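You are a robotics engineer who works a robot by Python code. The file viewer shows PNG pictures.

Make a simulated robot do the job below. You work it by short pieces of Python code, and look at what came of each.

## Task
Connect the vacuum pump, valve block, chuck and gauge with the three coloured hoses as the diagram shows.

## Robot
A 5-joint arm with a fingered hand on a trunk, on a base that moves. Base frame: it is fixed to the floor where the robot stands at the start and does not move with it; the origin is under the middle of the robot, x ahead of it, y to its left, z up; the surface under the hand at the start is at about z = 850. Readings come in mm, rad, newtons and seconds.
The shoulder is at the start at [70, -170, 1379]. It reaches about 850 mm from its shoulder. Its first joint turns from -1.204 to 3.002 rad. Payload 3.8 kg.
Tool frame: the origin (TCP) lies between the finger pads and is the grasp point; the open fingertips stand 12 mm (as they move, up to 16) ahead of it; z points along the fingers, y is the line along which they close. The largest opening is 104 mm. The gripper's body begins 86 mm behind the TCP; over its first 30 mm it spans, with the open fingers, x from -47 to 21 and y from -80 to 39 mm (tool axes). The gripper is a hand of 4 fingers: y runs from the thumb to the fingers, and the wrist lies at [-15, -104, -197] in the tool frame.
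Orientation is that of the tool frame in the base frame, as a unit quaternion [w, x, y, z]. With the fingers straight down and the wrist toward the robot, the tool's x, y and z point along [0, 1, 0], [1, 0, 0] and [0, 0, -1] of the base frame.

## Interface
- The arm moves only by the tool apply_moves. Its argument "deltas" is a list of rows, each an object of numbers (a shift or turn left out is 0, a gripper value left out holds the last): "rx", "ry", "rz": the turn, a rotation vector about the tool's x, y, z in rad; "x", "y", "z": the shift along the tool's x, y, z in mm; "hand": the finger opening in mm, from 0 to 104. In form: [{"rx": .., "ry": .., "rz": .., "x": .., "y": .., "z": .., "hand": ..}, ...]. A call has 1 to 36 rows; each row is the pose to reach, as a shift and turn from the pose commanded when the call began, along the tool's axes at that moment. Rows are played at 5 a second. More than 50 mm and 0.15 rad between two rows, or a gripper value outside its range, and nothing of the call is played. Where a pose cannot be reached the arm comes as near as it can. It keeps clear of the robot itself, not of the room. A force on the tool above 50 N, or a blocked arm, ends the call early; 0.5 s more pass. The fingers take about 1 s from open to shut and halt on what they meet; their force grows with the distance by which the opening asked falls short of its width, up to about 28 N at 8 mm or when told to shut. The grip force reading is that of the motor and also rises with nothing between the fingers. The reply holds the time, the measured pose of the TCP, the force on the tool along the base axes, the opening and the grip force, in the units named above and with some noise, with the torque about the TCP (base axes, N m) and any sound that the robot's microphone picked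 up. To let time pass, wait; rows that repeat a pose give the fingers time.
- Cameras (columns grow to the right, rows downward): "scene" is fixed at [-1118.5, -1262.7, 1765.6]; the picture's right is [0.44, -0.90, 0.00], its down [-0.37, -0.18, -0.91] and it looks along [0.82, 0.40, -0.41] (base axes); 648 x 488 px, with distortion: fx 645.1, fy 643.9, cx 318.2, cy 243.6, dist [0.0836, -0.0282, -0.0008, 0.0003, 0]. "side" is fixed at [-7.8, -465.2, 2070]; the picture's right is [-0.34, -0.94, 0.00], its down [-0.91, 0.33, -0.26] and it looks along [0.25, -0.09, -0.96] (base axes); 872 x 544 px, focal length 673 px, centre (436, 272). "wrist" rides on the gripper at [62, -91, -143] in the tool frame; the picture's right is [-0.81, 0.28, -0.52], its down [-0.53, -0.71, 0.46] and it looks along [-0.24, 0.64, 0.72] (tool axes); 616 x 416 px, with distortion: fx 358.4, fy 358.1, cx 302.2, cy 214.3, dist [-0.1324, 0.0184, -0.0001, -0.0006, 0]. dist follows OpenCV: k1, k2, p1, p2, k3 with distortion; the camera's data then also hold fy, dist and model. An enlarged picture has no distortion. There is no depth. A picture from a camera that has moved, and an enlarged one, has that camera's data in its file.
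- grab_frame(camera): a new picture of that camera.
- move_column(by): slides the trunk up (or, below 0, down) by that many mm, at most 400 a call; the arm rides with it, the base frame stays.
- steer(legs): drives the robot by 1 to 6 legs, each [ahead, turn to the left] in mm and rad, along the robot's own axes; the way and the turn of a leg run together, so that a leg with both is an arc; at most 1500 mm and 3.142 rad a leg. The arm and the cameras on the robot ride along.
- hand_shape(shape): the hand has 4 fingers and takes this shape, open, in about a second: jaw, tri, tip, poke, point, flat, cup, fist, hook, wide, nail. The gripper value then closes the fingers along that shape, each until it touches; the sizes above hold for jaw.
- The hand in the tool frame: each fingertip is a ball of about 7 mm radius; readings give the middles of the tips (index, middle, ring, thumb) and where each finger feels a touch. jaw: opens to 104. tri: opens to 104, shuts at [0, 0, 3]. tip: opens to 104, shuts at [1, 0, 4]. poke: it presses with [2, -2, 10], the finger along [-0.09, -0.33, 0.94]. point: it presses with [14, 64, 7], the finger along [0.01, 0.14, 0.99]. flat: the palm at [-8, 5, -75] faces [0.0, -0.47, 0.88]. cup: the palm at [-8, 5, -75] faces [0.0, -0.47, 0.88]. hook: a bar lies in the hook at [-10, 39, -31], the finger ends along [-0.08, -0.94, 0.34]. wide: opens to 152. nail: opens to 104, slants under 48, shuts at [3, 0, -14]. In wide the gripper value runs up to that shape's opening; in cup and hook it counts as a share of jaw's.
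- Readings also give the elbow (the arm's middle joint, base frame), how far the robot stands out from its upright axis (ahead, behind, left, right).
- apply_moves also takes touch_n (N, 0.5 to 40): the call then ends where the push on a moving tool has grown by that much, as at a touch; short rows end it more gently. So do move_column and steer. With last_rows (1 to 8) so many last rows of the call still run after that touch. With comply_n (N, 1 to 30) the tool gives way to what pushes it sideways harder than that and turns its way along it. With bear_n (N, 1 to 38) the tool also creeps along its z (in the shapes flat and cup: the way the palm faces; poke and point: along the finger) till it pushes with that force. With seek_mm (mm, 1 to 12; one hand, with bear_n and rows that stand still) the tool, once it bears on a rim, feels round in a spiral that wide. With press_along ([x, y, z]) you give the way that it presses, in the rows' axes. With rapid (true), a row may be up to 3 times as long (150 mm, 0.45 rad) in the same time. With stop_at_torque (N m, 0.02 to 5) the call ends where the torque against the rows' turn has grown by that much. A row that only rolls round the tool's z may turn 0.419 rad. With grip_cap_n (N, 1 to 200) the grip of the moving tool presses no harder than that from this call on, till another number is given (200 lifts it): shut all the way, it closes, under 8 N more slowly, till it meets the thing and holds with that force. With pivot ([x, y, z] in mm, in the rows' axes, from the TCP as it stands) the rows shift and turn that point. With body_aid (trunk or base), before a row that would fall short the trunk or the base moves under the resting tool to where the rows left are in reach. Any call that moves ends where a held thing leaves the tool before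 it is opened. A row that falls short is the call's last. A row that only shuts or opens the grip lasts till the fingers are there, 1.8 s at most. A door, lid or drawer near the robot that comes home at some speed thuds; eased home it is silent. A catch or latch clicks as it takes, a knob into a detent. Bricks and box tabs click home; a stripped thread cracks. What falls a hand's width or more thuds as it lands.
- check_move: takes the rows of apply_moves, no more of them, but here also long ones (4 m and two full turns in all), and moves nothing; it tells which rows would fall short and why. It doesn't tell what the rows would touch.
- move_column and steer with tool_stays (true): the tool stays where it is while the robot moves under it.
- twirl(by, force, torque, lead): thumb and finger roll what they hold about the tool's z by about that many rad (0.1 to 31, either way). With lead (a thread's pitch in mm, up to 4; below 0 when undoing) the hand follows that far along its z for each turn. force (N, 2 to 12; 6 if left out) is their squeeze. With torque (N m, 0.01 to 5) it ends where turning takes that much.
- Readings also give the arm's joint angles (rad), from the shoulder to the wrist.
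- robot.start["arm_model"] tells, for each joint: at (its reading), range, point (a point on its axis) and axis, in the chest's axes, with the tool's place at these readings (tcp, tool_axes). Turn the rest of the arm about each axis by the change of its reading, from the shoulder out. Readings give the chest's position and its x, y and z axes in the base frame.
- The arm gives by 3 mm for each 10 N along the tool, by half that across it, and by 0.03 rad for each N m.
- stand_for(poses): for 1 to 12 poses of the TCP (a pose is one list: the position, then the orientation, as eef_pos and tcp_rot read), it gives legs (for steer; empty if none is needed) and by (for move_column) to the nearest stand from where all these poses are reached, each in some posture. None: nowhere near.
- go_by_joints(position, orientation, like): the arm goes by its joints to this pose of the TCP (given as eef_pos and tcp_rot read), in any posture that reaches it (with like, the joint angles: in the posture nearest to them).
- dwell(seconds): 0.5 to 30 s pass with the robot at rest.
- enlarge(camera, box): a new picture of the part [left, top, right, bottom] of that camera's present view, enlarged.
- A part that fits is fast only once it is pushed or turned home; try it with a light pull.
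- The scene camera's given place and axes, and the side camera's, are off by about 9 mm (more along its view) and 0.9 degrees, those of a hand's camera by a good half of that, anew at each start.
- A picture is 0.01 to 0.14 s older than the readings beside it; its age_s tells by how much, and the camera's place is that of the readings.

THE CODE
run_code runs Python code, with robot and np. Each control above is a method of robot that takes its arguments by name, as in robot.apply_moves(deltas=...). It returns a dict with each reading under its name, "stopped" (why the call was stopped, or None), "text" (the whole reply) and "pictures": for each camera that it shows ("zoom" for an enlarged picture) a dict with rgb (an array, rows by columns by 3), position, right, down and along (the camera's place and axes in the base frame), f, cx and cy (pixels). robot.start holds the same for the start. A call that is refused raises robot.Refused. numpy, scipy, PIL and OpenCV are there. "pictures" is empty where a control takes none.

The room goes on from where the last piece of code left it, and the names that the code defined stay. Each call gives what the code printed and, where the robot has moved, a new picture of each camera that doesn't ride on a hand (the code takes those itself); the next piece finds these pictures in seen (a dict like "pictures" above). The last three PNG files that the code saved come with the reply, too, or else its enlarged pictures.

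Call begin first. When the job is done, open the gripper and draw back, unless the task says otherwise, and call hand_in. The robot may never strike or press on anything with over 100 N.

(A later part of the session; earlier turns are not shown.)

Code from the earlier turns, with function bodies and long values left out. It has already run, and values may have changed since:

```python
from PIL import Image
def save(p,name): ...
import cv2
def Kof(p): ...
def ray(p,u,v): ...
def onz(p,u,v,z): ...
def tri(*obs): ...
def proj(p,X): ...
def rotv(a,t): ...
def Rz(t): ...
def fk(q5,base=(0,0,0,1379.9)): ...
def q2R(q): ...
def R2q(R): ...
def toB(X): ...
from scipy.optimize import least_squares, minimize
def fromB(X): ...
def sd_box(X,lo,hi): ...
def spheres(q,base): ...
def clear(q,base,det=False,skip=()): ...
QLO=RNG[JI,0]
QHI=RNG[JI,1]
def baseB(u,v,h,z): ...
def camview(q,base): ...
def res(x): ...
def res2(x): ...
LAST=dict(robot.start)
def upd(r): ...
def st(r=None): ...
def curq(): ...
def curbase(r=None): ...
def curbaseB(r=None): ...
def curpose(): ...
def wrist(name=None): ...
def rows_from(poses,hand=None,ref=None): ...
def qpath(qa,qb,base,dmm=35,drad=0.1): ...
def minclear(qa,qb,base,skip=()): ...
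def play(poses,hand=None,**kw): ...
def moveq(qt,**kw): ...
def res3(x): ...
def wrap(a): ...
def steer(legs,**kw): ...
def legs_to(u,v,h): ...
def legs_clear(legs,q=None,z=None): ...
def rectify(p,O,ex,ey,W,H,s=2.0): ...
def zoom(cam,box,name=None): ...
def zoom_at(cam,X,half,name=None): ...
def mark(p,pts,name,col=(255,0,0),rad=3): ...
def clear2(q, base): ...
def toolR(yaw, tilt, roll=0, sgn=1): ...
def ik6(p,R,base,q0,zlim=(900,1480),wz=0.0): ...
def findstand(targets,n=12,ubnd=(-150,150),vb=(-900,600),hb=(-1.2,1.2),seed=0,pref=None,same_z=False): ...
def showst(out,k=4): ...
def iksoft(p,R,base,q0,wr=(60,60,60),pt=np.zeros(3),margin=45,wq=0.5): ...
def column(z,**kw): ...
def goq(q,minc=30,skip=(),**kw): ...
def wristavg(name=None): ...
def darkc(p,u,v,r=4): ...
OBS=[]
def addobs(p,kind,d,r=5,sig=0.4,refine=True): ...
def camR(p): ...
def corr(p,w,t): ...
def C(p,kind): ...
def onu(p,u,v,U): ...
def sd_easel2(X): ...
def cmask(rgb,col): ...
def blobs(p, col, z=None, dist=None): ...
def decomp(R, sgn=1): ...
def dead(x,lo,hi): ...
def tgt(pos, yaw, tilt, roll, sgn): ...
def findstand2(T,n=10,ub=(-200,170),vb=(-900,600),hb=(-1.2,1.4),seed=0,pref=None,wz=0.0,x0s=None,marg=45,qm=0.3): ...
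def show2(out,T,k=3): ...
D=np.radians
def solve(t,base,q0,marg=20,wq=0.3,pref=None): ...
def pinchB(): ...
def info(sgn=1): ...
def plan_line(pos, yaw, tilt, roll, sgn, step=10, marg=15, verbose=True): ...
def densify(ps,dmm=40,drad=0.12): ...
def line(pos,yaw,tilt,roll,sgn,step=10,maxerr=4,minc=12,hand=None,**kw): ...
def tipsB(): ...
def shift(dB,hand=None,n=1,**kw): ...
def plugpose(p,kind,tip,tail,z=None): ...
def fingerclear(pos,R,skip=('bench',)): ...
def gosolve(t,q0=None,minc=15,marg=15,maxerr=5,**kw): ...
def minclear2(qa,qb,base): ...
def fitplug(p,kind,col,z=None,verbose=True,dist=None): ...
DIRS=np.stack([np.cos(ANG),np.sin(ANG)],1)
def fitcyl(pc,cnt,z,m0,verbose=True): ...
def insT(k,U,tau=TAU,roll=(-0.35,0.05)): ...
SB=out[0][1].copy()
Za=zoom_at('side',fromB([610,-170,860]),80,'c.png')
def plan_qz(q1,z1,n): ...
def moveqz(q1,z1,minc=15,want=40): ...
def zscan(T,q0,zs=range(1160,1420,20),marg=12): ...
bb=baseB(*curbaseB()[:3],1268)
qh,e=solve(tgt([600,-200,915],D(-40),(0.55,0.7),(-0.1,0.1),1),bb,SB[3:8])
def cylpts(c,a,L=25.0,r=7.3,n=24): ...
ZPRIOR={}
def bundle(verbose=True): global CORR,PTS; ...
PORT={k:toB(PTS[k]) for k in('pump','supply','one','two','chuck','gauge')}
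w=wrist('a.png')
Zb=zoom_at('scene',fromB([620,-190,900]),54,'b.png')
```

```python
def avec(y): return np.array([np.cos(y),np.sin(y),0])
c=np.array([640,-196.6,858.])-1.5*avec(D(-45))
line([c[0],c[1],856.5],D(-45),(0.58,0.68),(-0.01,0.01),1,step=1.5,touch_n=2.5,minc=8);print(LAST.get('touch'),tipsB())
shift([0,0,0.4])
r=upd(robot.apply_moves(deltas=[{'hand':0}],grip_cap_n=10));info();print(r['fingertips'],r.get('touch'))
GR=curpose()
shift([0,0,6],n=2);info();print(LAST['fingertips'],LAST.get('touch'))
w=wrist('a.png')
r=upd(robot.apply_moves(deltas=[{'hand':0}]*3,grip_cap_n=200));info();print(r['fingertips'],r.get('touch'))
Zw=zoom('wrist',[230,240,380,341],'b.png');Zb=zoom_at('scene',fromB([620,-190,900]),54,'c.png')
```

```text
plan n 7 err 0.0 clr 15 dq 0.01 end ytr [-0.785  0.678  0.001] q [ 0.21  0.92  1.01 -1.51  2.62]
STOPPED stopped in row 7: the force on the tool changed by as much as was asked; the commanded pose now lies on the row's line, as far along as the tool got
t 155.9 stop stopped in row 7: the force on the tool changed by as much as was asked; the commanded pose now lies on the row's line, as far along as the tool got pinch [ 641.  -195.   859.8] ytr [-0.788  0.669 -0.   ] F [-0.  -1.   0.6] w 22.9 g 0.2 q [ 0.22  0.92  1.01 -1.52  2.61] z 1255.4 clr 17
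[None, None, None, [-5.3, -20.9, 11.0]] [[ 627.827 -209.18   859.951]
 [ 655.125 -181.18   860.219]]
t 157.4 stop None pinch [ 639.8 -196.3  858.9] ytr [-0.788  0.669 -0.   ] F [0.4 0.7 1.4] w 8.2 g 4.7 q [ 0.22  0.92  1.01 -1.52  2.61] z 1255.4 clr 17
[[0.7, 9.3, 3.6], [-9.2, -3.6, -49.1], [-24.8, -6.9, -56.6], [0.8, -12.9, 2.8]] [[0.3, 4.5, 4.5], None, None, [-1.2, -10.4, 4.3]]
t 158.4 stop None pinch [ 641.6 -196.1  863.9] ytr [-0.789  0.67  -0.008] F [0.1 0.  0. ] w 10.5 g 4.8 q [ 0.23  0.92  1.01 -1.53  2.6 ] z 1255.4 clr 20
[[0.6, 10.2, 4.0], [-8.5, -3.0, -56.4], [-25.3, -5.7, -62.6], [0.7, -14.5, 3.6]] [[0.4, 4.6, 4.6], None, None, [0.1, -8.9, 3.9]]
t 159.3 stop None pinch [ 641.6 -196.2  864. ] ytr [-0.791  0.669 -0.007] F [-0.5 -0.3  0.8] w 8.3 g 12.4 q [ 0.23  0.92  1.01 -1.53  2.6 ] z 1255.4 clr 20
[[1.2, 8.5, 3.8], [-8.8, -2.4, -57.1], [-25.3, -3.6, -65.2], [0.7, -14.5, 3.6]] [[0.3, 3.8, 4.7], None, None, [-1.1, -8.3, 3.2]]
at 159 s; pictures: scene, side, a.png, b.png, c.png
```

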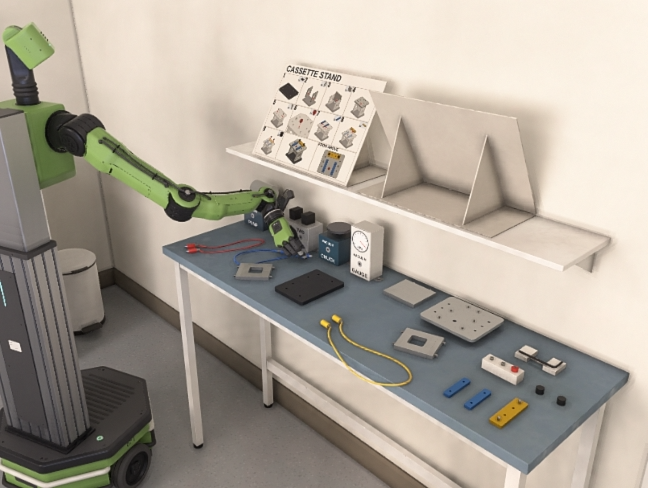

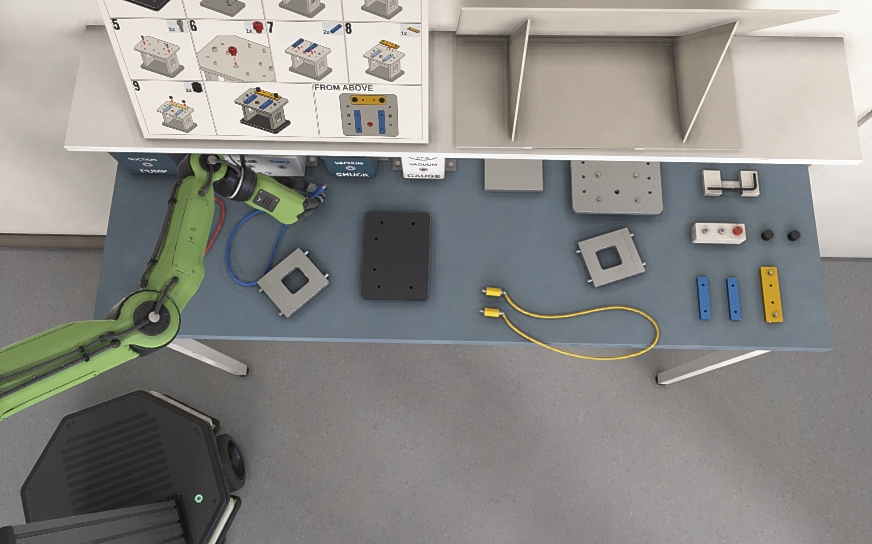

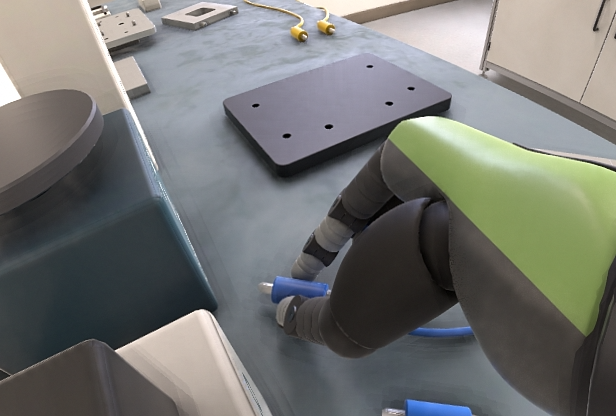

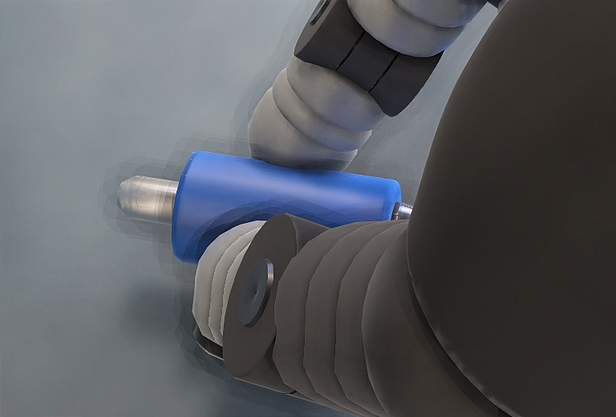

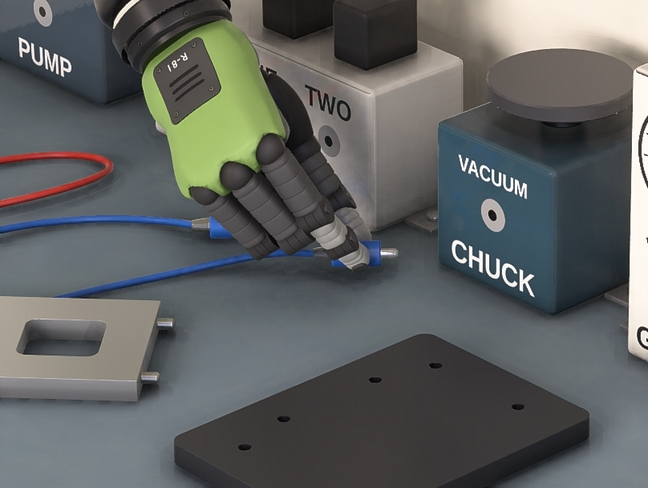

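```python
zscan([tgt([645,-259,895.6],0,0.67,(-0.5,0.3),1),tgt([668,-259,895.6],0,0.67,(-0.5,0.3),1)],[-0.33,1.19,1.1,-0.8,2.5],range(1220,1340,20))
line([632,-205,892],D(-40),(0.6,0.75),(-0.2,0.05),1,step=8,minc=10)
line([644,-259,895.6],0,0.67,(-0.45,0.1),1,step=8,minc=10)
print(LAST['fingertips'],LAST.get('touch'))
def views(k='chuck',U=670):
    X=fromB([U,PORT[k][1],PORT[k][2]]);upd(robot.dwell(seconds=0.5))
    w=wrist();p,R=curpose();c=proj(C(w,'wrist'),p+R@[12,0,12])[0]
    Zw=zoom('wrist',[c[0]-75,c[1]-50,c[0]+75,c[1]+51])
    Zb=zoom_at('scene',X,54);Za=zoom_at('side',X,72.6)
    return Zw,Zb,Za,w
Zw,Zb,Za,w=views();save(Zw,'a.png');save(Zb,'b.png');save(Za,'c.png')
```

```text
1220  | [-0.69  1.43  1.29 -0.96  2.84] e0.0 c51 [-0.    0.67 -0.44] | [-0.43  1.31  1.2  -0.89  2.59] e0.0 c48 [-0.    0.67 -0.39]
1240  | [-0.58  1.34  1.24 -0.88  2.75] e0.0 c55 [-0.    0.67 -0.37] | [-0.35  1.25  1.14 -0.83  2.52] e0.0 c48 [-0.    0.67 -0.34]
1260  | [-0.48  1.27  1.18 -0.82  2.66] e0.0 c58 [-0.    0.67 -0.31] | [-0.28  1.19  1.08 -0.77  2.46] e0.0 c48 [ 0.    0.67 -0.29]
1280  | [-0.4   1.2   1.11 -0.75  2.59] e0.0 c61 [-0.    0.67 -0.26] | [-0.21  1.13  1.   -0.71  2.41] e0.0 c48 [ 0.    0.67 -0.25]
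1300  | [-0.32  1.14  1.03 -0.69  2.52] e0.0 c63 [-0.    0.67 -0.22] | [-0.14  1.08  0.92 -0.65  2.35] e0.0 c48 [-0.    0.67 -0.21]
1320  | [-0.24  1.08  0.94 -0.62  2.45] e0.0 c65 [-0.    0.67 -0.18] | [-0.06  1.03  0.81 -0.57  2.29] e0.0 c48 [-0.    0.67 -0.18]
plan n 4 err 0.0 clr 24 dq 0.03 end ytr [-0.698  0.638 -0.134] q [ 0.15  0.98  1.12 -1.59  2.5 ]
t 160.6 stop None pinch [ 632.6 -206.4  894.9] ytr [-0.7    0.642 -0.136] F [ 0.3  0.4 -0.3] w 8.3 g 12.4 q [ 0.15  0.99  1.12 -1.59  2.5 ] z 1255.4 clr 35
plan n 12 err 0.0 clr 34 dq 0.10 end ytr [-0.     0.67  -0.324] q [-0.52  1.29  1.2  -0.83  2.69]
t 164.1 stop None pinch [ 642.  -257.   895.4] ytr [-0.003  0.676 -0.317] F [0.2 0.2 0.3] w 7.7 g 13.0 q [-0.55  1.3   1.22 -0.84  2.73] z 1255.4 clr 56
[[1.2, 8.5, 3.8], [-8.7, -1.8, -59.1], [-25.3, -3.6, -65.2], [0.7, -13.0, 2.5]] [[-0.5, 4.3, 4.9], None, None, [-0.1, -8.8, 5.5]]
at 165 s; pictures: scene, side, a.png, b.png, c.png
```

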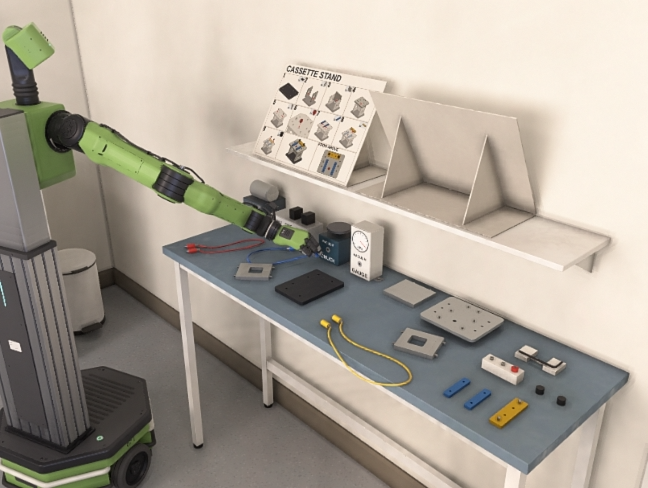

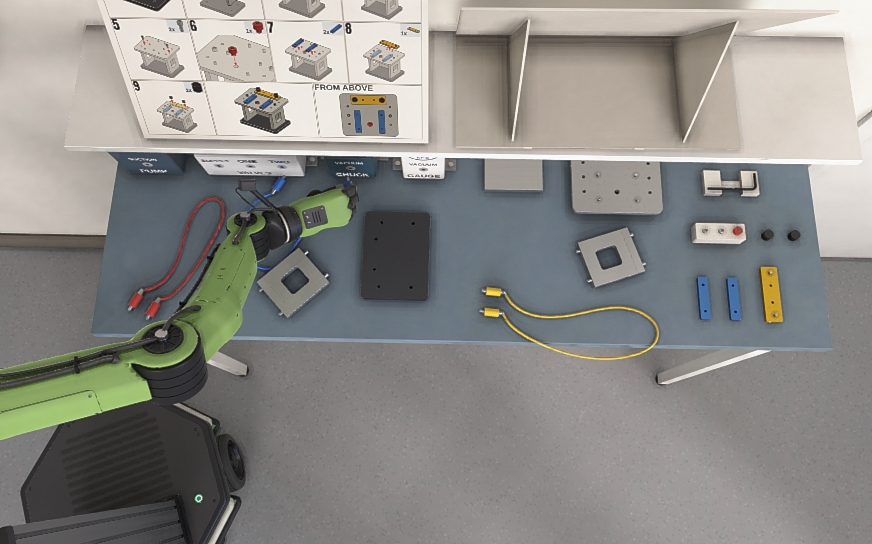

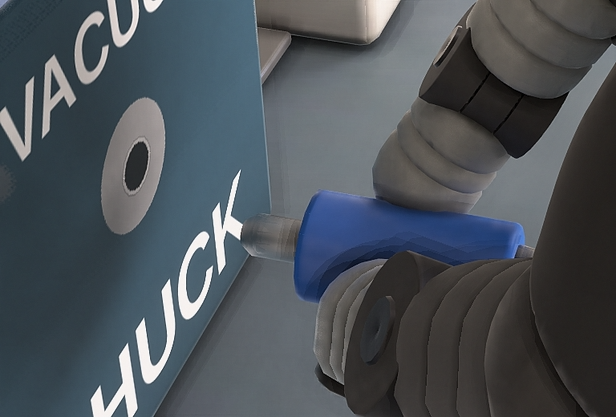

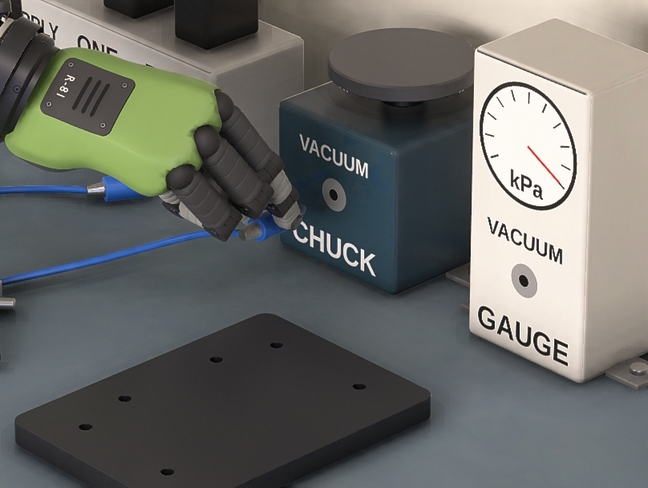

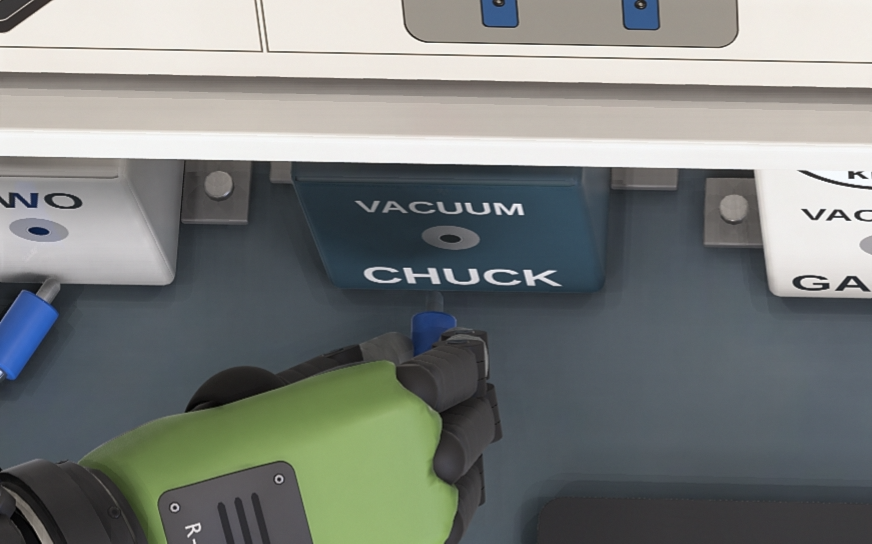

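```python
def cmask(rgb,col):
    hsv=cv2.cvtColor(cv2.GaussianBlur(rgb,(3,3),0.7),cv2.COLOR_RGB2HSV).astype(int);h,s,v=hsv[...,0],hsv[...,1],hsv[...,2]
    if col=='blue': return (h>106)&(h<124)&(s>105)&(v>50)
    if col=='red': return ((h<9)|(h>170))&(s>110)&(v>45)
    if col=='yellow': return (h>17)&(h<33)&(s>120)&(v>60)
def portshift(p,kind,k,verbose=True):
    pc=C(p,kind);X=fromB(PORT[k]);uv=proj(pc,X)[0];ppm=p['f']/((X-pc['position'])@pc['along'])
    # correlate a drawn ring+hole with the picture
    t=np.linspace(0,2*np.pi,60);circ=lambda r: proj(pc,np.array([fromB(PORT[k]+[0,r*np.cos(a),r*np.sin(a)]) for a in t]))
    g=cv2.GaussianBlur(p['rgb'].astype(np.float32).mean(2),(0,0),0.8)
    def samp(P_): return cv2.remap(g,P_[:,0].astype(np.float32)[None],P_[:,1].astype(np.float32)[None],cv2.INTER_LINEAR)[0]
    ci,co=np.vstack([circ(2.0),circ(2.7)]),np.vstack([circ(4.0),circ(4.7)]);best=(-1e9,None)
    for rng_,stp in((3*ppm,max(0.5,ppm/4)),(max(0.6,ppm/3),0.15)):
        c0=np.zeros(2) if best[1] is None else best[1]
        for dx in np.arange(-rng_,rng_+1e-6,stp):
            for dy in np.arange(-rng_,rng_+1e-6,stp):
                d=c0+[dx,dy];s=(samp(co+d)-samp(ci+d)).mean()
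                if s>best[0]: best=(s,d)
    u=uv+best[1]
    if verbose: print(kind,'port offset px',best[1].round(1),'mm',(best[1]/ppm).round(2),'contrast %.0f'%best[0])
    return best[1],best[0],ppm
def axis_of(x): return fromB([np.cos(x[3])*np.cos(x[4]),np.sin(x[3])*np.cos(x[4]),np.sin(x[4])])
def drawplug(pc,c,a,im=None,colr=(255,255,0)):
    im=pc['rgb'].copy() if im is None else im
    for cc,L,r in ((c,25,7.4),(c+a*16.5,8,3.0),(c+a*21.5,2,1.9),(c-a*17.5,10,3)):
        h=cv2.convexHull((proj(pc,cylpts(cc,a,L,r,40))*16).astype(np.int32));cv2.polylines(im,[h],True,colr,1,cv2.LINE_AA,4)
    return im
def fitheld(V,col,k,tau,shifts=None,name='a.png',useport=True):
    p,R=curpose();tch=LAST.get('touch');yc=(LAST['fingertips'][0][1]+LAST['fingertips'][3][1])/2
    at=np.array([np.cos(tau),0,np.sin(tau)]);c0=p+R@(np.array([0.3,yc,4.2])+1.5*at);a0=toB(R@at)
    x0=np.r_[toB(c0),np.arctan2(a0[1],a0[0]),np.arcsin(a0[2])];data=[]
    for pic,kind in V:
        pc=C(pic,kind);ppm=pic['f']/((c0-pc['position'])@pc['along'])
        if shifts is not None and kind in shifts: d=shifts[kind]
        elif useport:
            d,con,_=portshift(pic,kind,k)
            if con<25: d=np.zeros(2)
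        else: d=np.zeros(2)
        pc['cx']=pc['cx']+d[0];pc['cy']=pc['cy']+d[1]
        m=cmask(pic['rgb'],col).astype(np.uint8);reg=np.zeros_like(m);cv2.fillConvexPoly(reg,cv2.convexHull(proj(pc,cylpts(c0,R@at,25+9,7.4+4.5)).astype(np.int32)),1)
        kk=max(2,int(1.0*ppm));m=cv2.morphologyEx(m*reg,cv2.MORPH_OPEN,np.ones((kk,kk),np.uint8))
        n,lab,stt,cen=cv2.connectedComponentsWithStats(m);sup=None
        if n>1:
            keep=[i for i in range(1,n) if stt[i,4]>0.25*stt[1:,4].max()];yy,xx=np.nonzero(np.isin(lab,keep));sup=(np.stack([xx,yy],1)@DIRS.T).max(0)+0.5
        data.append((pc,kind,sup,ppm,m))
    def f(x,sc):
        c=fromB(x[:3]);a=axis_of(x);o=[]
        for pc,kind,sup,ppm,m in data:
            if sup is None or kind=='scene': continue
            e=((proj(pc,cylpts(c,a,25,7.4,40))@DIRS.T).max(0)-sup)/ppm;sg=0.15 if kind=='wrist' else 0.3
            o.append(np.where(e>0,np.sqrt(2*np.log1p((e/sc)**2/2))*sc/sg,e/sg)*0.5)
        ct=R.T@(c-p);a_t=R.T@a
        o.append([(ct[1]-yc)/0.7,a_t[1]/0.04,(np.arctan2(a_t[2],a_t[0])-tau)/0.2,(ct[0]-1)/3,(ct[2]-5)/2]);return np.concatenate(o)
    x=x0
    for sc in (1.0,0.3,0.12): x=least_squares(f,x,args=(sc,),x_scale=[1,1,1,.05,.05]).x
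    c=fromB(x[:3]);a=axis_of(x);ct=R.T@(c-p);a_t=R.T@a;tip=toB(c+22.5*a)
    print('centre tool',ct.round(2),'axis tool',a_t.round(3),'tau %.3f'%np.arctan2(a_t[2],a_t[0]),'| yaw %.1f pitch %.1f deg'%tuple(np.degrees(x[3:])),'tip-port',(tip-PORT[k]).round(2))
    ims=[]
    for pc,kind,sup,ppm,m in data:
        im=drawplug(pc,c,a);
        for q_ in proj(pc,np.array([fromB(PORT[k]),fromB([PORT[k][0],tip[1],tip[2]])])): cv2.drawMarker(im,(int(round(q_[0])),int(round(q_[1]))),(255,0,255),cv2.MARKER_CROSS,7,1)
        if kind!='wrist':
            u=proj(pc,c+12*a)[0].astype(int);hw=103 if kind=='scene' else 154;hh=int(hw*416/616);u[0]=np.clip(u[0],hw,im.shape[1]-hw);u[1]=np.clip(u[1],hh,im.shape[0]-hh);im=im[u[1]-hh:u[1]+hh,u[0]-hw:u[0]+hw]
        ims.append(cv2.resize(im,(616,416),interpolation=cv2.INTER_CUBIC))
    Image.fromarray(np.vstack(ims)).save(name)
    return ct,a_t,tip-PORT[k]
ct,a_t,dd=fitheld([(Zw,'wrist'),(Zb,'scene'),(Za,'side')],'blue','chuck',0.67)
```

```text
wrist port offset px [-3.9  8.8] mm [-0.52  1.15] contrast 88
scene port offset px [ 0.6 -0.4] mm [ 0.31 -0.22] contrast 59
side port offset px [ 0.9 -0.3] mm [ 0.3  -0.11] contrast 53
centre tool [-0.77 -2.81  5.33] axis tool [0.79  0.031 0.613] tau 0.660 | yaw -1.6 pitch 1.4 deg tip-port [-16.44   3.11  -3.15]
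at 165 s; pictures: a.png
```

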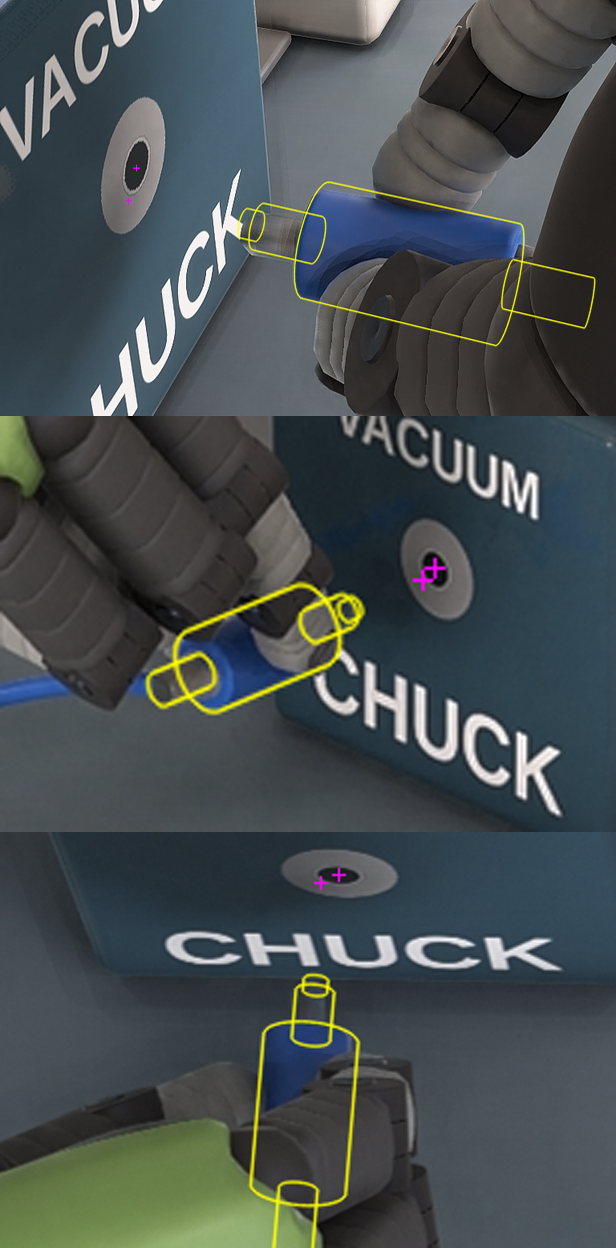

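```python
Zw2=zoom('wrist',[240,255,343,324.5]);
m=cmask(Zw2['rgb'],'blue');im=Zw2['rgb'].copy();cs=cv2.findContours(m.astype(np.uint8),cv2.RETR_LIST,cv2.CHAIN_APPROX_NONE)[0];cv2.drawContours(im,cs,-1,(255,255,0),1)
g=np.clip((Zw2['rgb']/255.)**0.7*255,0,255).astype(np.uint8)
Image.fromarray(cv2.resize(np.vstack([g,im]),None,fx=1.5,fy=1.5,interpolation=cv2.INTER_CUBIC)).save('a.png')
print({a:b for a,b in Zw2.items() if a!='rgb'})
```

```text
{'position': array([ 515.1, -329.2, 1010.9]), 'right': array([-0.997,  0.074, -0.013]), 'down': array([ 0.046,  0.475, -0.879]), 'along': array([-0.059, -0.877, -0.477]), 'f': 2093.7, 'cx': 371.6, 'cy': -238.4, 'age_s': 0.054}
at 165 s; pictures: a.png
```

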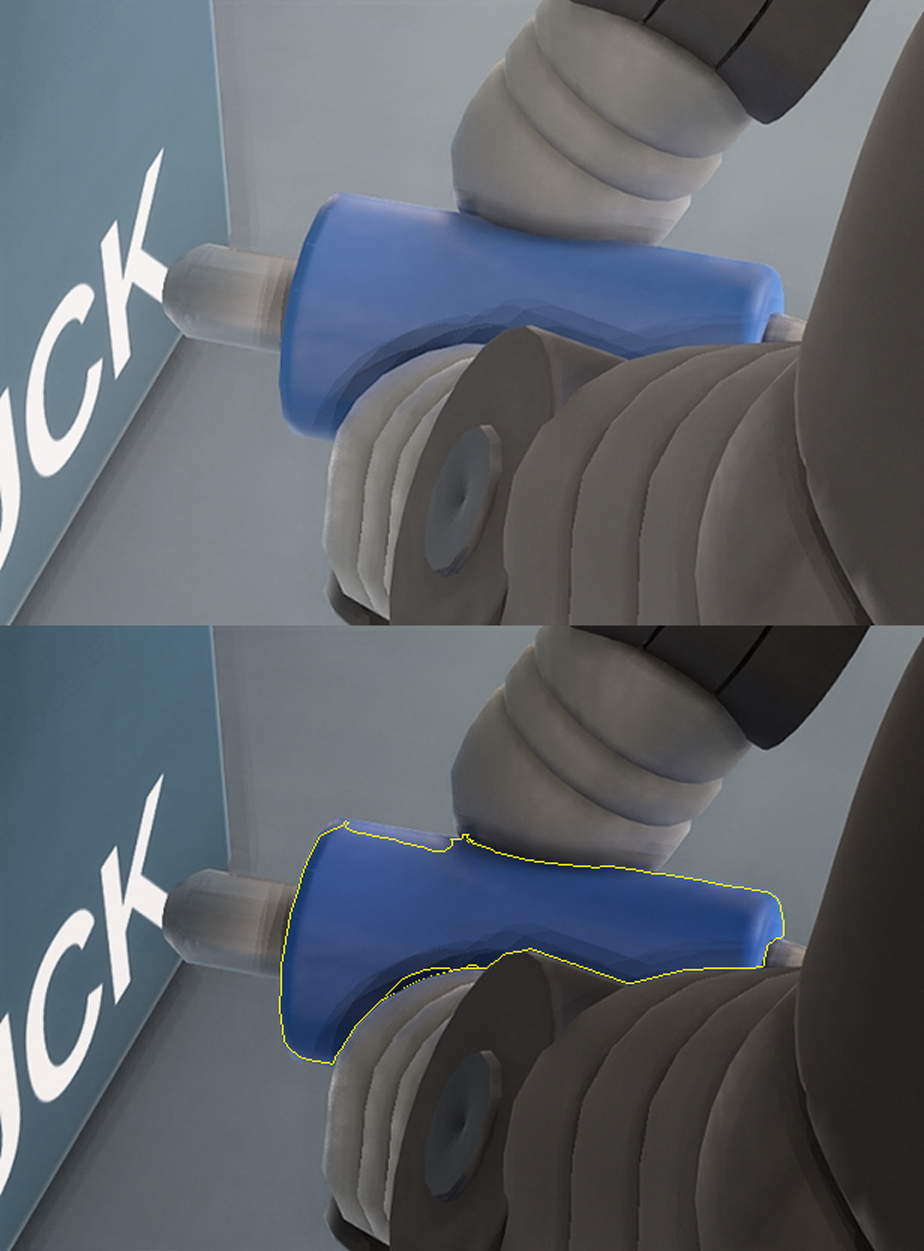

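```python
PL,PR,PE=25.0,7.0,0.8
def cmask(rgb,col):
    hsv=cv2.cvtColor(cv2.GaussianBlur(rgb,(3,3),0.7),cv2.COLOR_RGB2HSV).astype(int);h,s,v=hsv[...,0],hsv[...,1],hsv[...,2]
    if col=='blue': return (h>106)&(h<124)&(s>88)&(v>50)
    if col=='red': return ((h<9)|(h>170))&(s>95)&(v>45)
    if col=='yellow': return (h>17)&(h<33)&(s>110)&(v>60)
def drawplug(pc,c,a,im=None,colr=(255,255,0)):
    im=pc['rgb'].copy() if im is None else im
    for P_ in (np.vstack([cylpts(c,a,PL-1,PR,40),cylpts(c,a,PL,PR-.5,40)]),np.vstack([cylpts(c+a*16.3,a,7.6,2.8,40),cylpts(c+a*21.5,a,2,1.4,40)]),cylpts(c-a*17.5,a,10,3,40)):
        h=cv2.convexHull((proj(pc,P_)*16).astype(np.int32));cv2.polylines(im,[h],True,colr,1,cv2.LINE_AA,4)
    return im
def fitheld(V,col,k,tau,shifts=None,name='a.png',useport=True,prior=None):
    p,R=curpose();yc=(LAST['fingertips'][0][1]+LAST['fingertips'][3][1])/2
    at=np.array([np.cos(tau),0,np.sin(tau)]);c0=p+R@(np.array([-0.5,yc,4.5])+1.0*at)
    if prior is not None: c0=p+R@prior[0];at=prior[1]
    a0=toB(R@at);x0=np.r_[toB(c0),np.arctan2(a0[1],a0[0]),np.arcsin(a0[2])];data=[];global SH;SH={}
    for pic,kind in V:
        pc=C(pic,kind);ppm=pic['f']/((c0-pc['position'])@pc['along'])
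        if shifts is not None and kind in shifts: d=shifts[kind]*ppm
        elif useport:
            d,con,_=portshift(pic,kind,k)
            if con<25: d=np.zeros(2)
        else: d=np.zeros(2)
        SH[kind]=d/ppm
        pc['cx']=pc['cx']+d[0];pc['cy']=pc['cy']+d[1]
        m=cmask(pic['rgb'],col).astype(np.uint8);reg=np.zeros_like(m);cv2.fillConvexPoly(reg,cv2.convexHull(proj(pc,cylpts(c0,R@at,25+11,7+5)).astype(np.int32)),1)
        kk=max(2,int(1.0*ppm))|1;m=cv2.morphologyEx(m*reg,cv2.MORPH_OPEN,cv2.getStructuringElement(cv2.MORPH_ELLIPSE,(kk,kk)))
        n,lab,stt,cen=cv2.connectedComponentsWithStats(m);sup=None
        if n>1:
            keep=[i for i in range(1,n) if stt[i,4]>0.25*stt[1:,4].max()];yy,xx=np.nonzero(np.isin(lab,keep));sup=(np.stack([xx,yy],1)@DIRS.T).max(0)+0.2
        data.append((pc,kind,sup,ppm,m))
    def f(x,sc,det=False):
        c=fromB(x[:3]);a=axis_of(x);o=[]
        for pc,kind,sup,ppm,m in data:
            if sup is None or kind=='scene': continue
            e=((proj(pc,cylpts(c,a,PL-2*PE,PR-PE,40))@DIRS.T).max(0)-sup)/ppm+PE;sg=0.1 if kind=='wrist' else 0.3
            if det: print(kind,e.round(1))
            o.append(np.where(e>0,np.sqrt(2*np.log1p((e/sc)**2/2))*sc/sg,e/sg)*0.5)
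        ct=R.T@(c-p);a_t=R.T@a
        o.append([(ct[1]-yc)/1.0,a_t[1]/0.04,(np.arctan2(a_t[2],a_t[0])-tau)/0.2,(ct[0]-1)/3,(ct[2]-5)/2]);return np.concatenate(o)
    x=x0
    for sc in (1.0,0.3,0.1): x=least_squares(f,x,args=(sc,),x_scale=[1,1,1,.05,.05]).x
    if DBG: f(x,0.1,True)
    c=fromB(x[:3]);a=axis_of(x);ct=R.T@(c-p);a_t=R.T@a;tip=toB(c+22.5*a)
    print('centre tool',ct.round(2),'axis tool',a_t.round(3),'tau %.3f'%np.arctan2(a_t[2],a_t[0]),'| yaw %.1f pitch %.1f deg'%tuple(np.degrees(x[3:])),'tip-port',(tip-PORT[k]).round(2))
    ims=[]
    for pc,kind,sup,ppm,m in data:
        im=drawplug(pc,c,a);
        for q_,cl in zip(proj(pc,np.array([fromB(PORT[k]),fromB([PORT[k][0],tip[1],tip[2]])])),((255,0,255),(0,255,0))): cv2.drawMarker(im,(int(round(q_[0])),int(round(q_[1]))),cl,cv2.MARKER_CROSS,7,1)
        if kind!='wrist':
            u=proj(pc,c+12*a)[0].astype(int);hw=103 if kind=='scene' else 154;hh=int(hw*416/616);u[0]=np.clip(u[0],hw,im.shape[1]-hw);u[1]=np.clip(u[1],hh,im.shape[0]-hh);im=im[u[1]-hh:u[1]+hh,u[0]-hw:u[0]+hw]
        ims.append(cv2.resize(im,(616,416),interpolation=cv2.INTER_CUBIC))
    Image.fromarray(np.vstack(ims)).save(name)
    return ct,a_t,tip-PORT[k]
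DBG=True
ct,a_t,dd=fitheld([(Zw,'wrist'),(Zb,'scene'),(Za,'side')],'blue','chuck',0.67)
```

```text
wrist port offset px [-3.9  8.8] mm [-0.52  1.15] contrast 88
scene port offset px [ 0.6 -0.4] mm [ 0.31 -0.22] contrast 59
side port offset px [ 0.9 -0.3] mm [ 0.3  -0.11] contrast 53
wrist [-0.5  0.   1.3  2.9  4.3  5.5  6.6  7.5  7.2  3.4  0.2  0.  -0.1 -0.2 -0.3 -0.3 -0.4 -0.3 -0.   0.1  0.1  0.  -0.1 -0.  -0.  -0.  -0.  -0.   1.1  0.9  0.6
  0.4  0.1 -0.2 -0.5 -0.6]
side [ 0.1  1.5  5.2  8.7 12.1 14.7 15.5 15.6 15.  14.3 13.5 12.6 11.8 10.8  9.6  8.1  6.5  4.8  2.3  0.2  0.2  0.1  0.1 -0.  -0.1 -0.1 -0.1 -0.2 -0.3 -0.7 -0.8
 -0.6 -0.5 -0.5 -0.4 -0.2]
centre tool [ 0.24 -3.19  4.06] axis tool [ 0.713 -0.006  0.701] tau 0.777 | yaw -1.6 pitch -5.6 deg tip-port [-16.54   3.95  -4.49]
at 165 s; pictures: a.png
```

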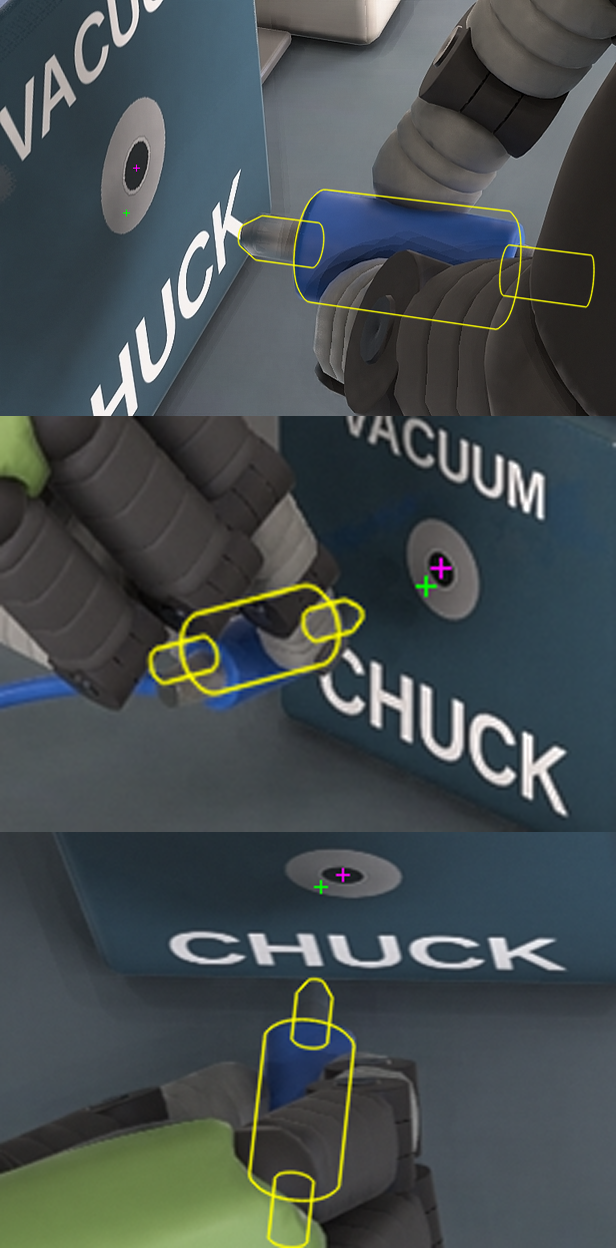

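```python
import inspect
def fitheld(V,col,k,tau,shifts=None,name='a.png',useport=True,prior=None,clicks=(),freeL=False):
    p,R=curpose();yc=(LAST['fingertips'][0][1]+LAST['fingertips'][3][1])/2
    at=np.array([np.cos(tau),0,np.sin(tau)]);c0=p+R@(np.array([-0.5,yc,4.5])+1.0*at)
    if prior is not None: c0=p+R@prior[0];at=prior[1]
    a0=toB(R@at);x0=np.r_[toB(c0),np.arctan2(a0[1],a0[0]),np.arcsin(a0[2]),PL];data=[];global SH;SH={}
    for pic,kind in V:
        pc=C(pic,kind);ppm=pic['f']/((c0-pc['position'])@pc['along'])
        if shifts is not None and kind in shifts: d=shifts[kind]*ppm
        elif useport:
            d,con,_=portshift(pic,kind,k)
            if con<25: d=np.zeros(2)
        else: d=np.zeros(2)
        SH[kind]=d/ppm
        pc['cx']=pc['cx']+d[0];pc['cy']=pc['cy']+d[1]
        m=cmask(pic['rgb'],col).astype(np.uint8);reg=np.zeros_like(m);cv2.fillConvexPoly(reg,cv2.convexHull(proj(pc,cylpts(c0,R@at,25+9,7+4.5)).astype(np.int32)),1)
        kk=max(2,int(1.0*ppm))|1;m=cv2.morphologyEx(m*reg,cv2.MORPH_OPEN,cv2.getStructuringElement(cv2.MORPH_ELLIPSE,(kk,kk)))
        n,lab,stt,cen=cv2.connectedComponentsWithStats(m);sup=None
        if n>1:
            keep=[i for i in range(1,n) if stt[i,4]>0.25*stt[1:,4].max()];yy,xx=np.nonzero(np.isin(lab,keep));sup=(np.stack([xx,yy],1)@DIRS.T).max(0)+(0.2 if kind=='wrist' else -0.6)
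        data.append((pc,kind,sup,ppm,m))
    def f(x,sc,det=False):
        c=fromB(x[:3]);a=axis_of(x);o=[]
        for pc,kind,sup,ppm,m in data:
            for kd,s,u,v in clicks:
                if kd==kind: o.append((proj(pc,c+s*a)[0]-[u,v])/ppm/(0.15 if kind=='wrist' else 0.4))
            if sup is None: continue
            e=((proj(pc,cylpts(c,a,x[5]-2*PE,PR-PE,40))@DIRS.T).max(0)-sup)/ppm+PE;sg=0.1 if kind=='wrist' else 0.3;s_=sc*(1 if kind=='wrist' else 2)
            if det: print(kind,e.round(1))
            o.append(np.where(e>0,np.sqrt(2*np.log1p((e/s_)**2/2))*s_/sg,e/sg)*0.5)
        ct=R.T@(c-p);a_t=R.T@a
        o.append([(ct[1]-yc)/1.0,a_t[1]/0.07,(np.arctan2(a_t[2],a_t[0])-tau)/0.2,(ct[0]-1)/3,(ct[2]-5)/2,(x[5]-PL)/(2 if freeL else 0.01)]);return np.concatenate(o)
    x=x0
    for sc in (0.6,0.25,0.1): x=least_squares(f,x,args=(sc,),x_scale=[1,1,1,.05,.05,1]).x
    if DBG: f(x,0.1,True)
    c=fromB(x[:3]);a=axis_of(x);ct=R.T@(c-p);a_t=R.T@a;tip=toB(c+(x[5]/2+NL)*a)
    print('centre tool',ct.round(2),'axis tool',a_t.round(3),'tau %.3f'%np.arctan2(a_t[2],a_t[0]),'| yaw %.1f pitch %.1f deg'%tuple(np.degrees(x[3:5])),'L %.1f'%x[5],'tip-port',(tip-PORT[k]).round(2))
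    ims=[]
    for pc,kind,sup,ppm,m in data:
        im=drawplug(pc,c,a)
        for q_,cl in zip(proj(pc,np.array([fromB(PORT[k]),fromB([PORT[k][0],tip[1],tip[2]])])),((255,0,255),(0,255,0))): cv2.drawMarker(im,(int(round(q_[0])),int(round(q_[1]))),cl,cv2.MARKER_CROSS,7,1)
        if kind!='wrist':
            u=proj(pc,c+12*a)[0].astype(int);hw=103 if kind=='scene' else 154;hh=int(hw*416/616);u[0]=np.clip(u[0],hw,im.shape[1]-hw);u[1]=np.clip(u[1],hh,im.shape[0]-hh);im=im[u[1]-hh:u[1]+hh,u[0]-hw:u[0]+hw]
        ims.append(cv2.resize(im,(616,416),interpolation=cv2.INTER_CUBIC))
    Image.fromarray(np.vstack(ims)).save(name)
    return ct,a_t,tip-PORT[k]
NL=10.0
def drawplug(pc,c,a,im=None,colr=(255,255,0)):
    im=pc['rgb'].copy() if im is None else im;h_=PL/2
    for P_ in (np.vstack([cylpts(c,a,PL-1,PR,40),cylpts(c,a,PL,PR-.5,40)]),np.vstack([cylpts(c+a*(h_+(NL-2.2)/2),a,NL-2.2,2.8,40),cylpts(c+a*(h_+NL-1),a,2,1.3,40)]),cylpts(c-a*(h_+5),a,10,3,40)):
        h=cv2.convexHull((proj(pc,P_)*16).astype(np.int32));cv2.polylines(im,[h],True,colr,1,cv2.LINE_AA,4)
    return im
PL=26.0
ct,a_t,dd=fitheld([(Zw,'wrist'),(Zb,'scene'),(Za,'side')],'blue','chuck',0.67,freeL=True)
```

```text
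wrist port offset px [-3.9  8.8] mm [-0.52  1.15] contrast 88
scene port offset px [ 0.6 -0.4] mm [ 0.31 -0.22] contrast 59
side port offset px [ 0.9 -0.3] mm [ 0.3  -0.11] contrast 53
wrist [-0.1  0.3  1.8  3.7  5.3  6.6  7.8  8.7  8.4  4.5  0.4  0.1  0.1  0.1  0.   0.  -0.  -0.1  0.  -0.1 -0.  -0.  -0.   0.   0.1  0.1  0.1  0.1  0.   0.1  0.1
  0.   0.  -0.  -0.1 -0.1]
scene [ 8.5  7.3  6.2  4.9  3.7  2.4  1.1  0.4  0.4  0.5  0.2  0.   0.   0.2  0.4  0.9  1.6  1.1  0.7  0.4  0.3  0.2  0.2  0.2  0.3  1.8  3.9  5.7  7.5  9.2 10.8
 12.2 13.1 12.  10.8  9.7]
side [ 0.8  4.1  7.8 11.4 14.7 17.1 17.6 17.4 16.5 15.5 14.4 13.4 12.3 11.   9.4  7.5  5.4  3.3  0.5  0.1  0.1  0.   0.  -0.1 -0.1 -0.1 -0.1 -0.1  0.1  0.   0.1
  0.4  0.6  0.5  0.6  0.7]
centre tool [-0.83 -2.67  5.57] axis tool [ 0.795 -0.027  0.606] tau 0.651 | yaw 1.7 pitch 0.8 deg L 26.1 tip-port [-15.76   4.22  -3.54]
at 165 s; pictures: a.png
```

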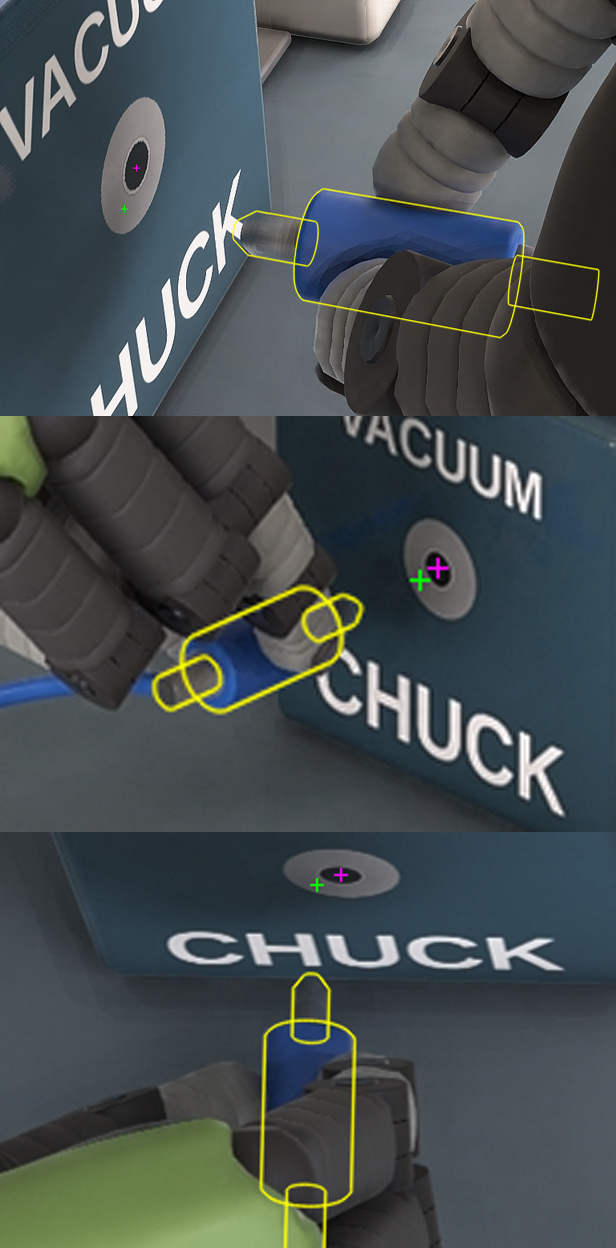

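```python
NL=9.0;DBG=False
def plugplan(ct,a_t,dtip,dyaw=0,dpitch=0,n=4):
    # relative move of the nipple tip and axis; the roll about the plug's axis is left free
    b=curbase();q=curq();p0,R0_,_=fk(q,b);tt=ct+(PL/2+NL)*a_t;T0_=toB(p0+R0_@tt);a0=toB(R0_@a_t);y0,p0_=np.arctan2(a0[1],a0[0]),np.arcsin(a0[2]);ps=[];cm=1e9
    for k in range(1,n+1):
        s=k/n
        def f(qq):
            p,R,_=fk(qq,b);a=toB(R@a_t)
            return np.r_[toB(p+R@tt)-T0_-s*np.array(dtip),200*wrap(np.arctan2(a[1],a[0])-y0-s*dyaw),200*(np.arcsin(a[2])-p0_-s*dpitch)]
        so=least_squares(f,np.clip(q,QLO+1e-3,QHI-1e-3),bounds=(QLO,QHI));q=so.x
        if np.abs(so.fun).max()>0.3: raise Exception('unreachable %s'%so.fun)
        ps.append(fk(q,b)[:2]);cm=min(cm,clear2(q,b).min())
    print('plugplan clr %.0f'%cm,'dq',(q-curq()).round(3))
    if cm<10: raise Exception('clearance')
    return rows_from(ps,ref=(p0,R0_))
def tipnow(ct,a_t):
    p,R=curpose();a=toB(R@a_t);return toB(p+R@(ct+(PL/2+NL)*a_t)),np.arctan2(a[1],a[0]),np.arcsin(a[2])
def plugmove(ct,a_t,dtip,dyaw=0,dpitch=0,n=4,**kw):
    t0=tipnow(ct,a_t);r=upd(robot.apply_moves(deltas=plugplan(ct,a_t,dtip,dyaw,dpitch,n),**kw));t1=tipnow(ct,a_t)
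    print('moved tip',(t1[0]-t0[0]).round(2),'asked',np.round(dtip,2),'F',toB(r['ft_force']).round(1),'stop',r['stopped'],{k:v for k,v in r.items() if 'sound' in k or 'hear' in k})
    return r
plugmove(ct,a_t,[11.0,-4.22,3.54],D(-1.7),D(-0.8),n=6,touch_n=4)
Zw,Zb,Za,w=views('chuck')
ct,a_t,dd=fitheld([(Zw,'wrist'),(Zb,'scene'),(Za,'side')],'blue','chuck',0.65,prior=(ct,a_t))
```

```text
plugplan clr 58 dq [ 0.142 -0.057 -0.05  -0.026 -0.153]
moved tip [11.07 -3.07  2.97] asked [11.   -4.22  3.54] F [ 0.1 -0.4  0.5] stop None {}
wrist port offset px [-0.2 -1.4] mm [-0.02 -0.18] contrast 55
scene port offset px [ 0.6 -0.3] mm [ 0.31 -0.14] contrast 41
side port offset px [ 0.8 -0.3] mm [ 0.25 -0.1 ] contrast 36
centre tool [-1.12 -3.09  5.46] axis tool [ 0.779 -0.016  0.627] tau 0.678 | yaw -0.9 pitch -1.1 deg L 26.0 tip-port [-5.87  0.58 -0.78]
at 167 s; pictures: scene, side, a.png
```

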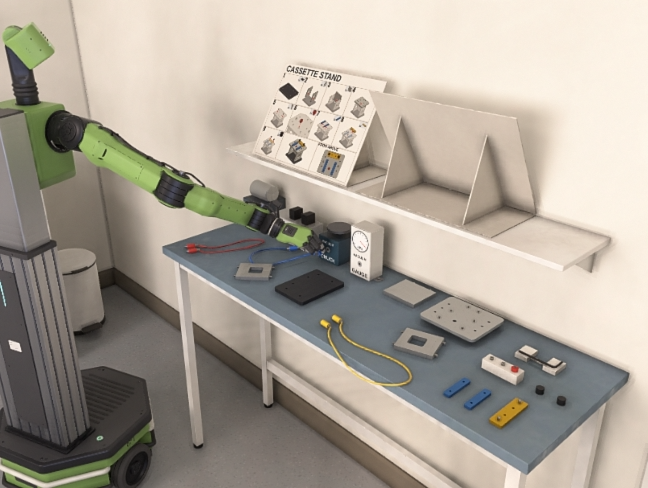

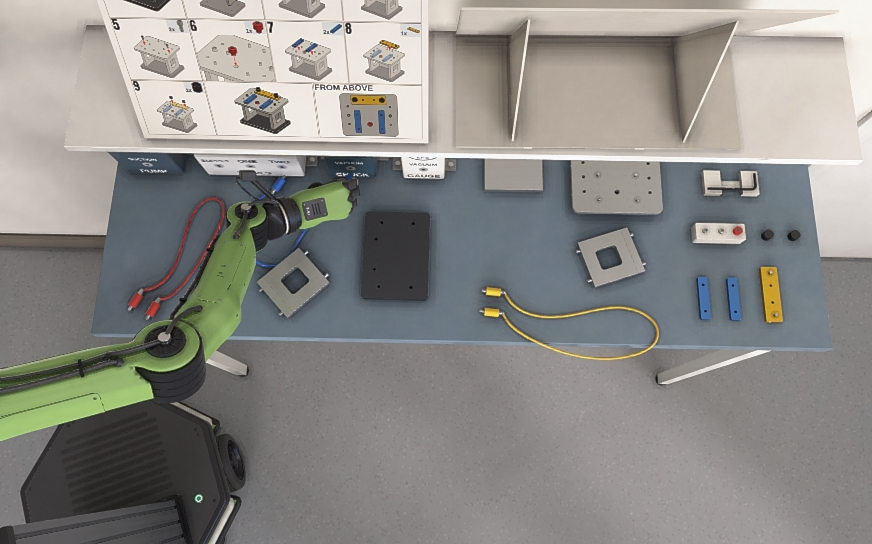

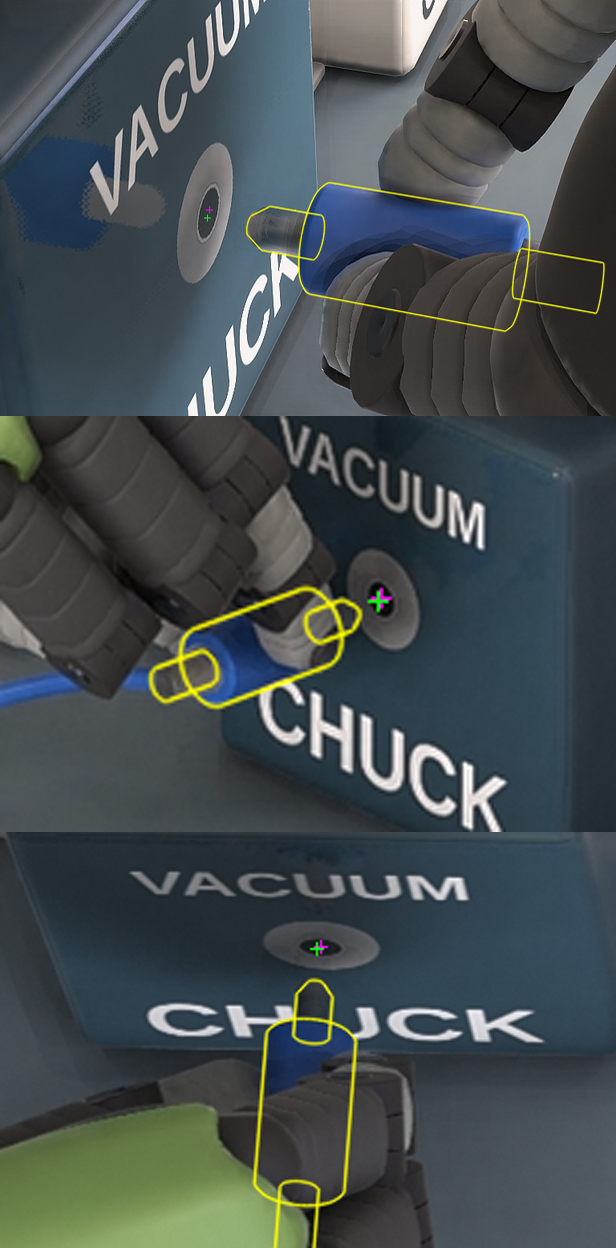

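```python
OFF=dd+PORT['chuck']-tipnow(ct,a_t)[0];print(OFF)
def gap(k): return tipnow(ct,a_t)[0]-PORT[k]
plugmove(ct,a_t,[4,-0.6,0.8],D(0.5),D(0.8),n=4,touch_n=4);print(gap('chuck'))
r=plugmove(ct,a_t,[11,0,0],n=11,touch_n=6);print(gap('chuck'));print(r['text'])
Zw,Zb,Za,w=views('chuck');save(Zw,'a.png');save(Zb,'b.png');save(Za,'c.png')
```

```text
[ 0. -0. -0.]
plugplan clr 60 dq [ 0.014 -0.004 -0.018  0.03   0.001]
moved tip [ 4.07 -0.05 -1.59] asked [ 4.  -0.6  0.8] F [ 0.2 -1.   0.4] stop None {}
[-1.801  0.528 -2.362]
plugplan clr 48 dq [ 0.097 -0.037 -0.051  0.022 -0.092]
moved tip [ 2.84 -3.48  1.73] asked [11  0  0] F [ 0.4  0.3 -0.2] stop stopped in row 4: the held thing left the tool; the commanded pose is now the measured one {}
[ 1.04  -2.956 -0.632]
time_s: 169.1
eef_pos: [518.1, -482.9, 901.2]
tcp_rot: [0.21, 0.925, -0.128, 0.291]
ft_force: [0.5, 0.1, -0.2]
moment: [-0.01, 0.01, -0.02]
gripper_width: 0.0
grip_force: 7.9
shape: tip
fingertips: [[0.6, 4.1, 4.1], [-8.2, -4.0, -47.5], [-24.6, -6.8, -55.9], [0.1, -8.1, 3.7]]
joint angles: [-0.367, 1.23, 0.0, 1.131, 0.0, -0.826, 2.552]
elbow: [237.1, -157.1, 1139.9]
joints allow a turn about the tool's z of: [0.0, 0.0]
trunk travel left (down, up): [-708.0, 232.0]
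robot x, y, heading: [181.5, 332.5, 0.003]
stands out: [363.0, 272.0, 309.0, 840.0]
chest position: [178.6, 331.9, 1255.4]
chest axes: [[1.0, 0.0034, 0.0001], [-0.0034, 1.0, 0.0003], [-0.0001, -0.0003, 1.0]]
stopped in row 4: the held thing left the tool; the commanded pose is now the measured one
at 170 s; pictures: scene, side, a.png, b.png, c.png
```

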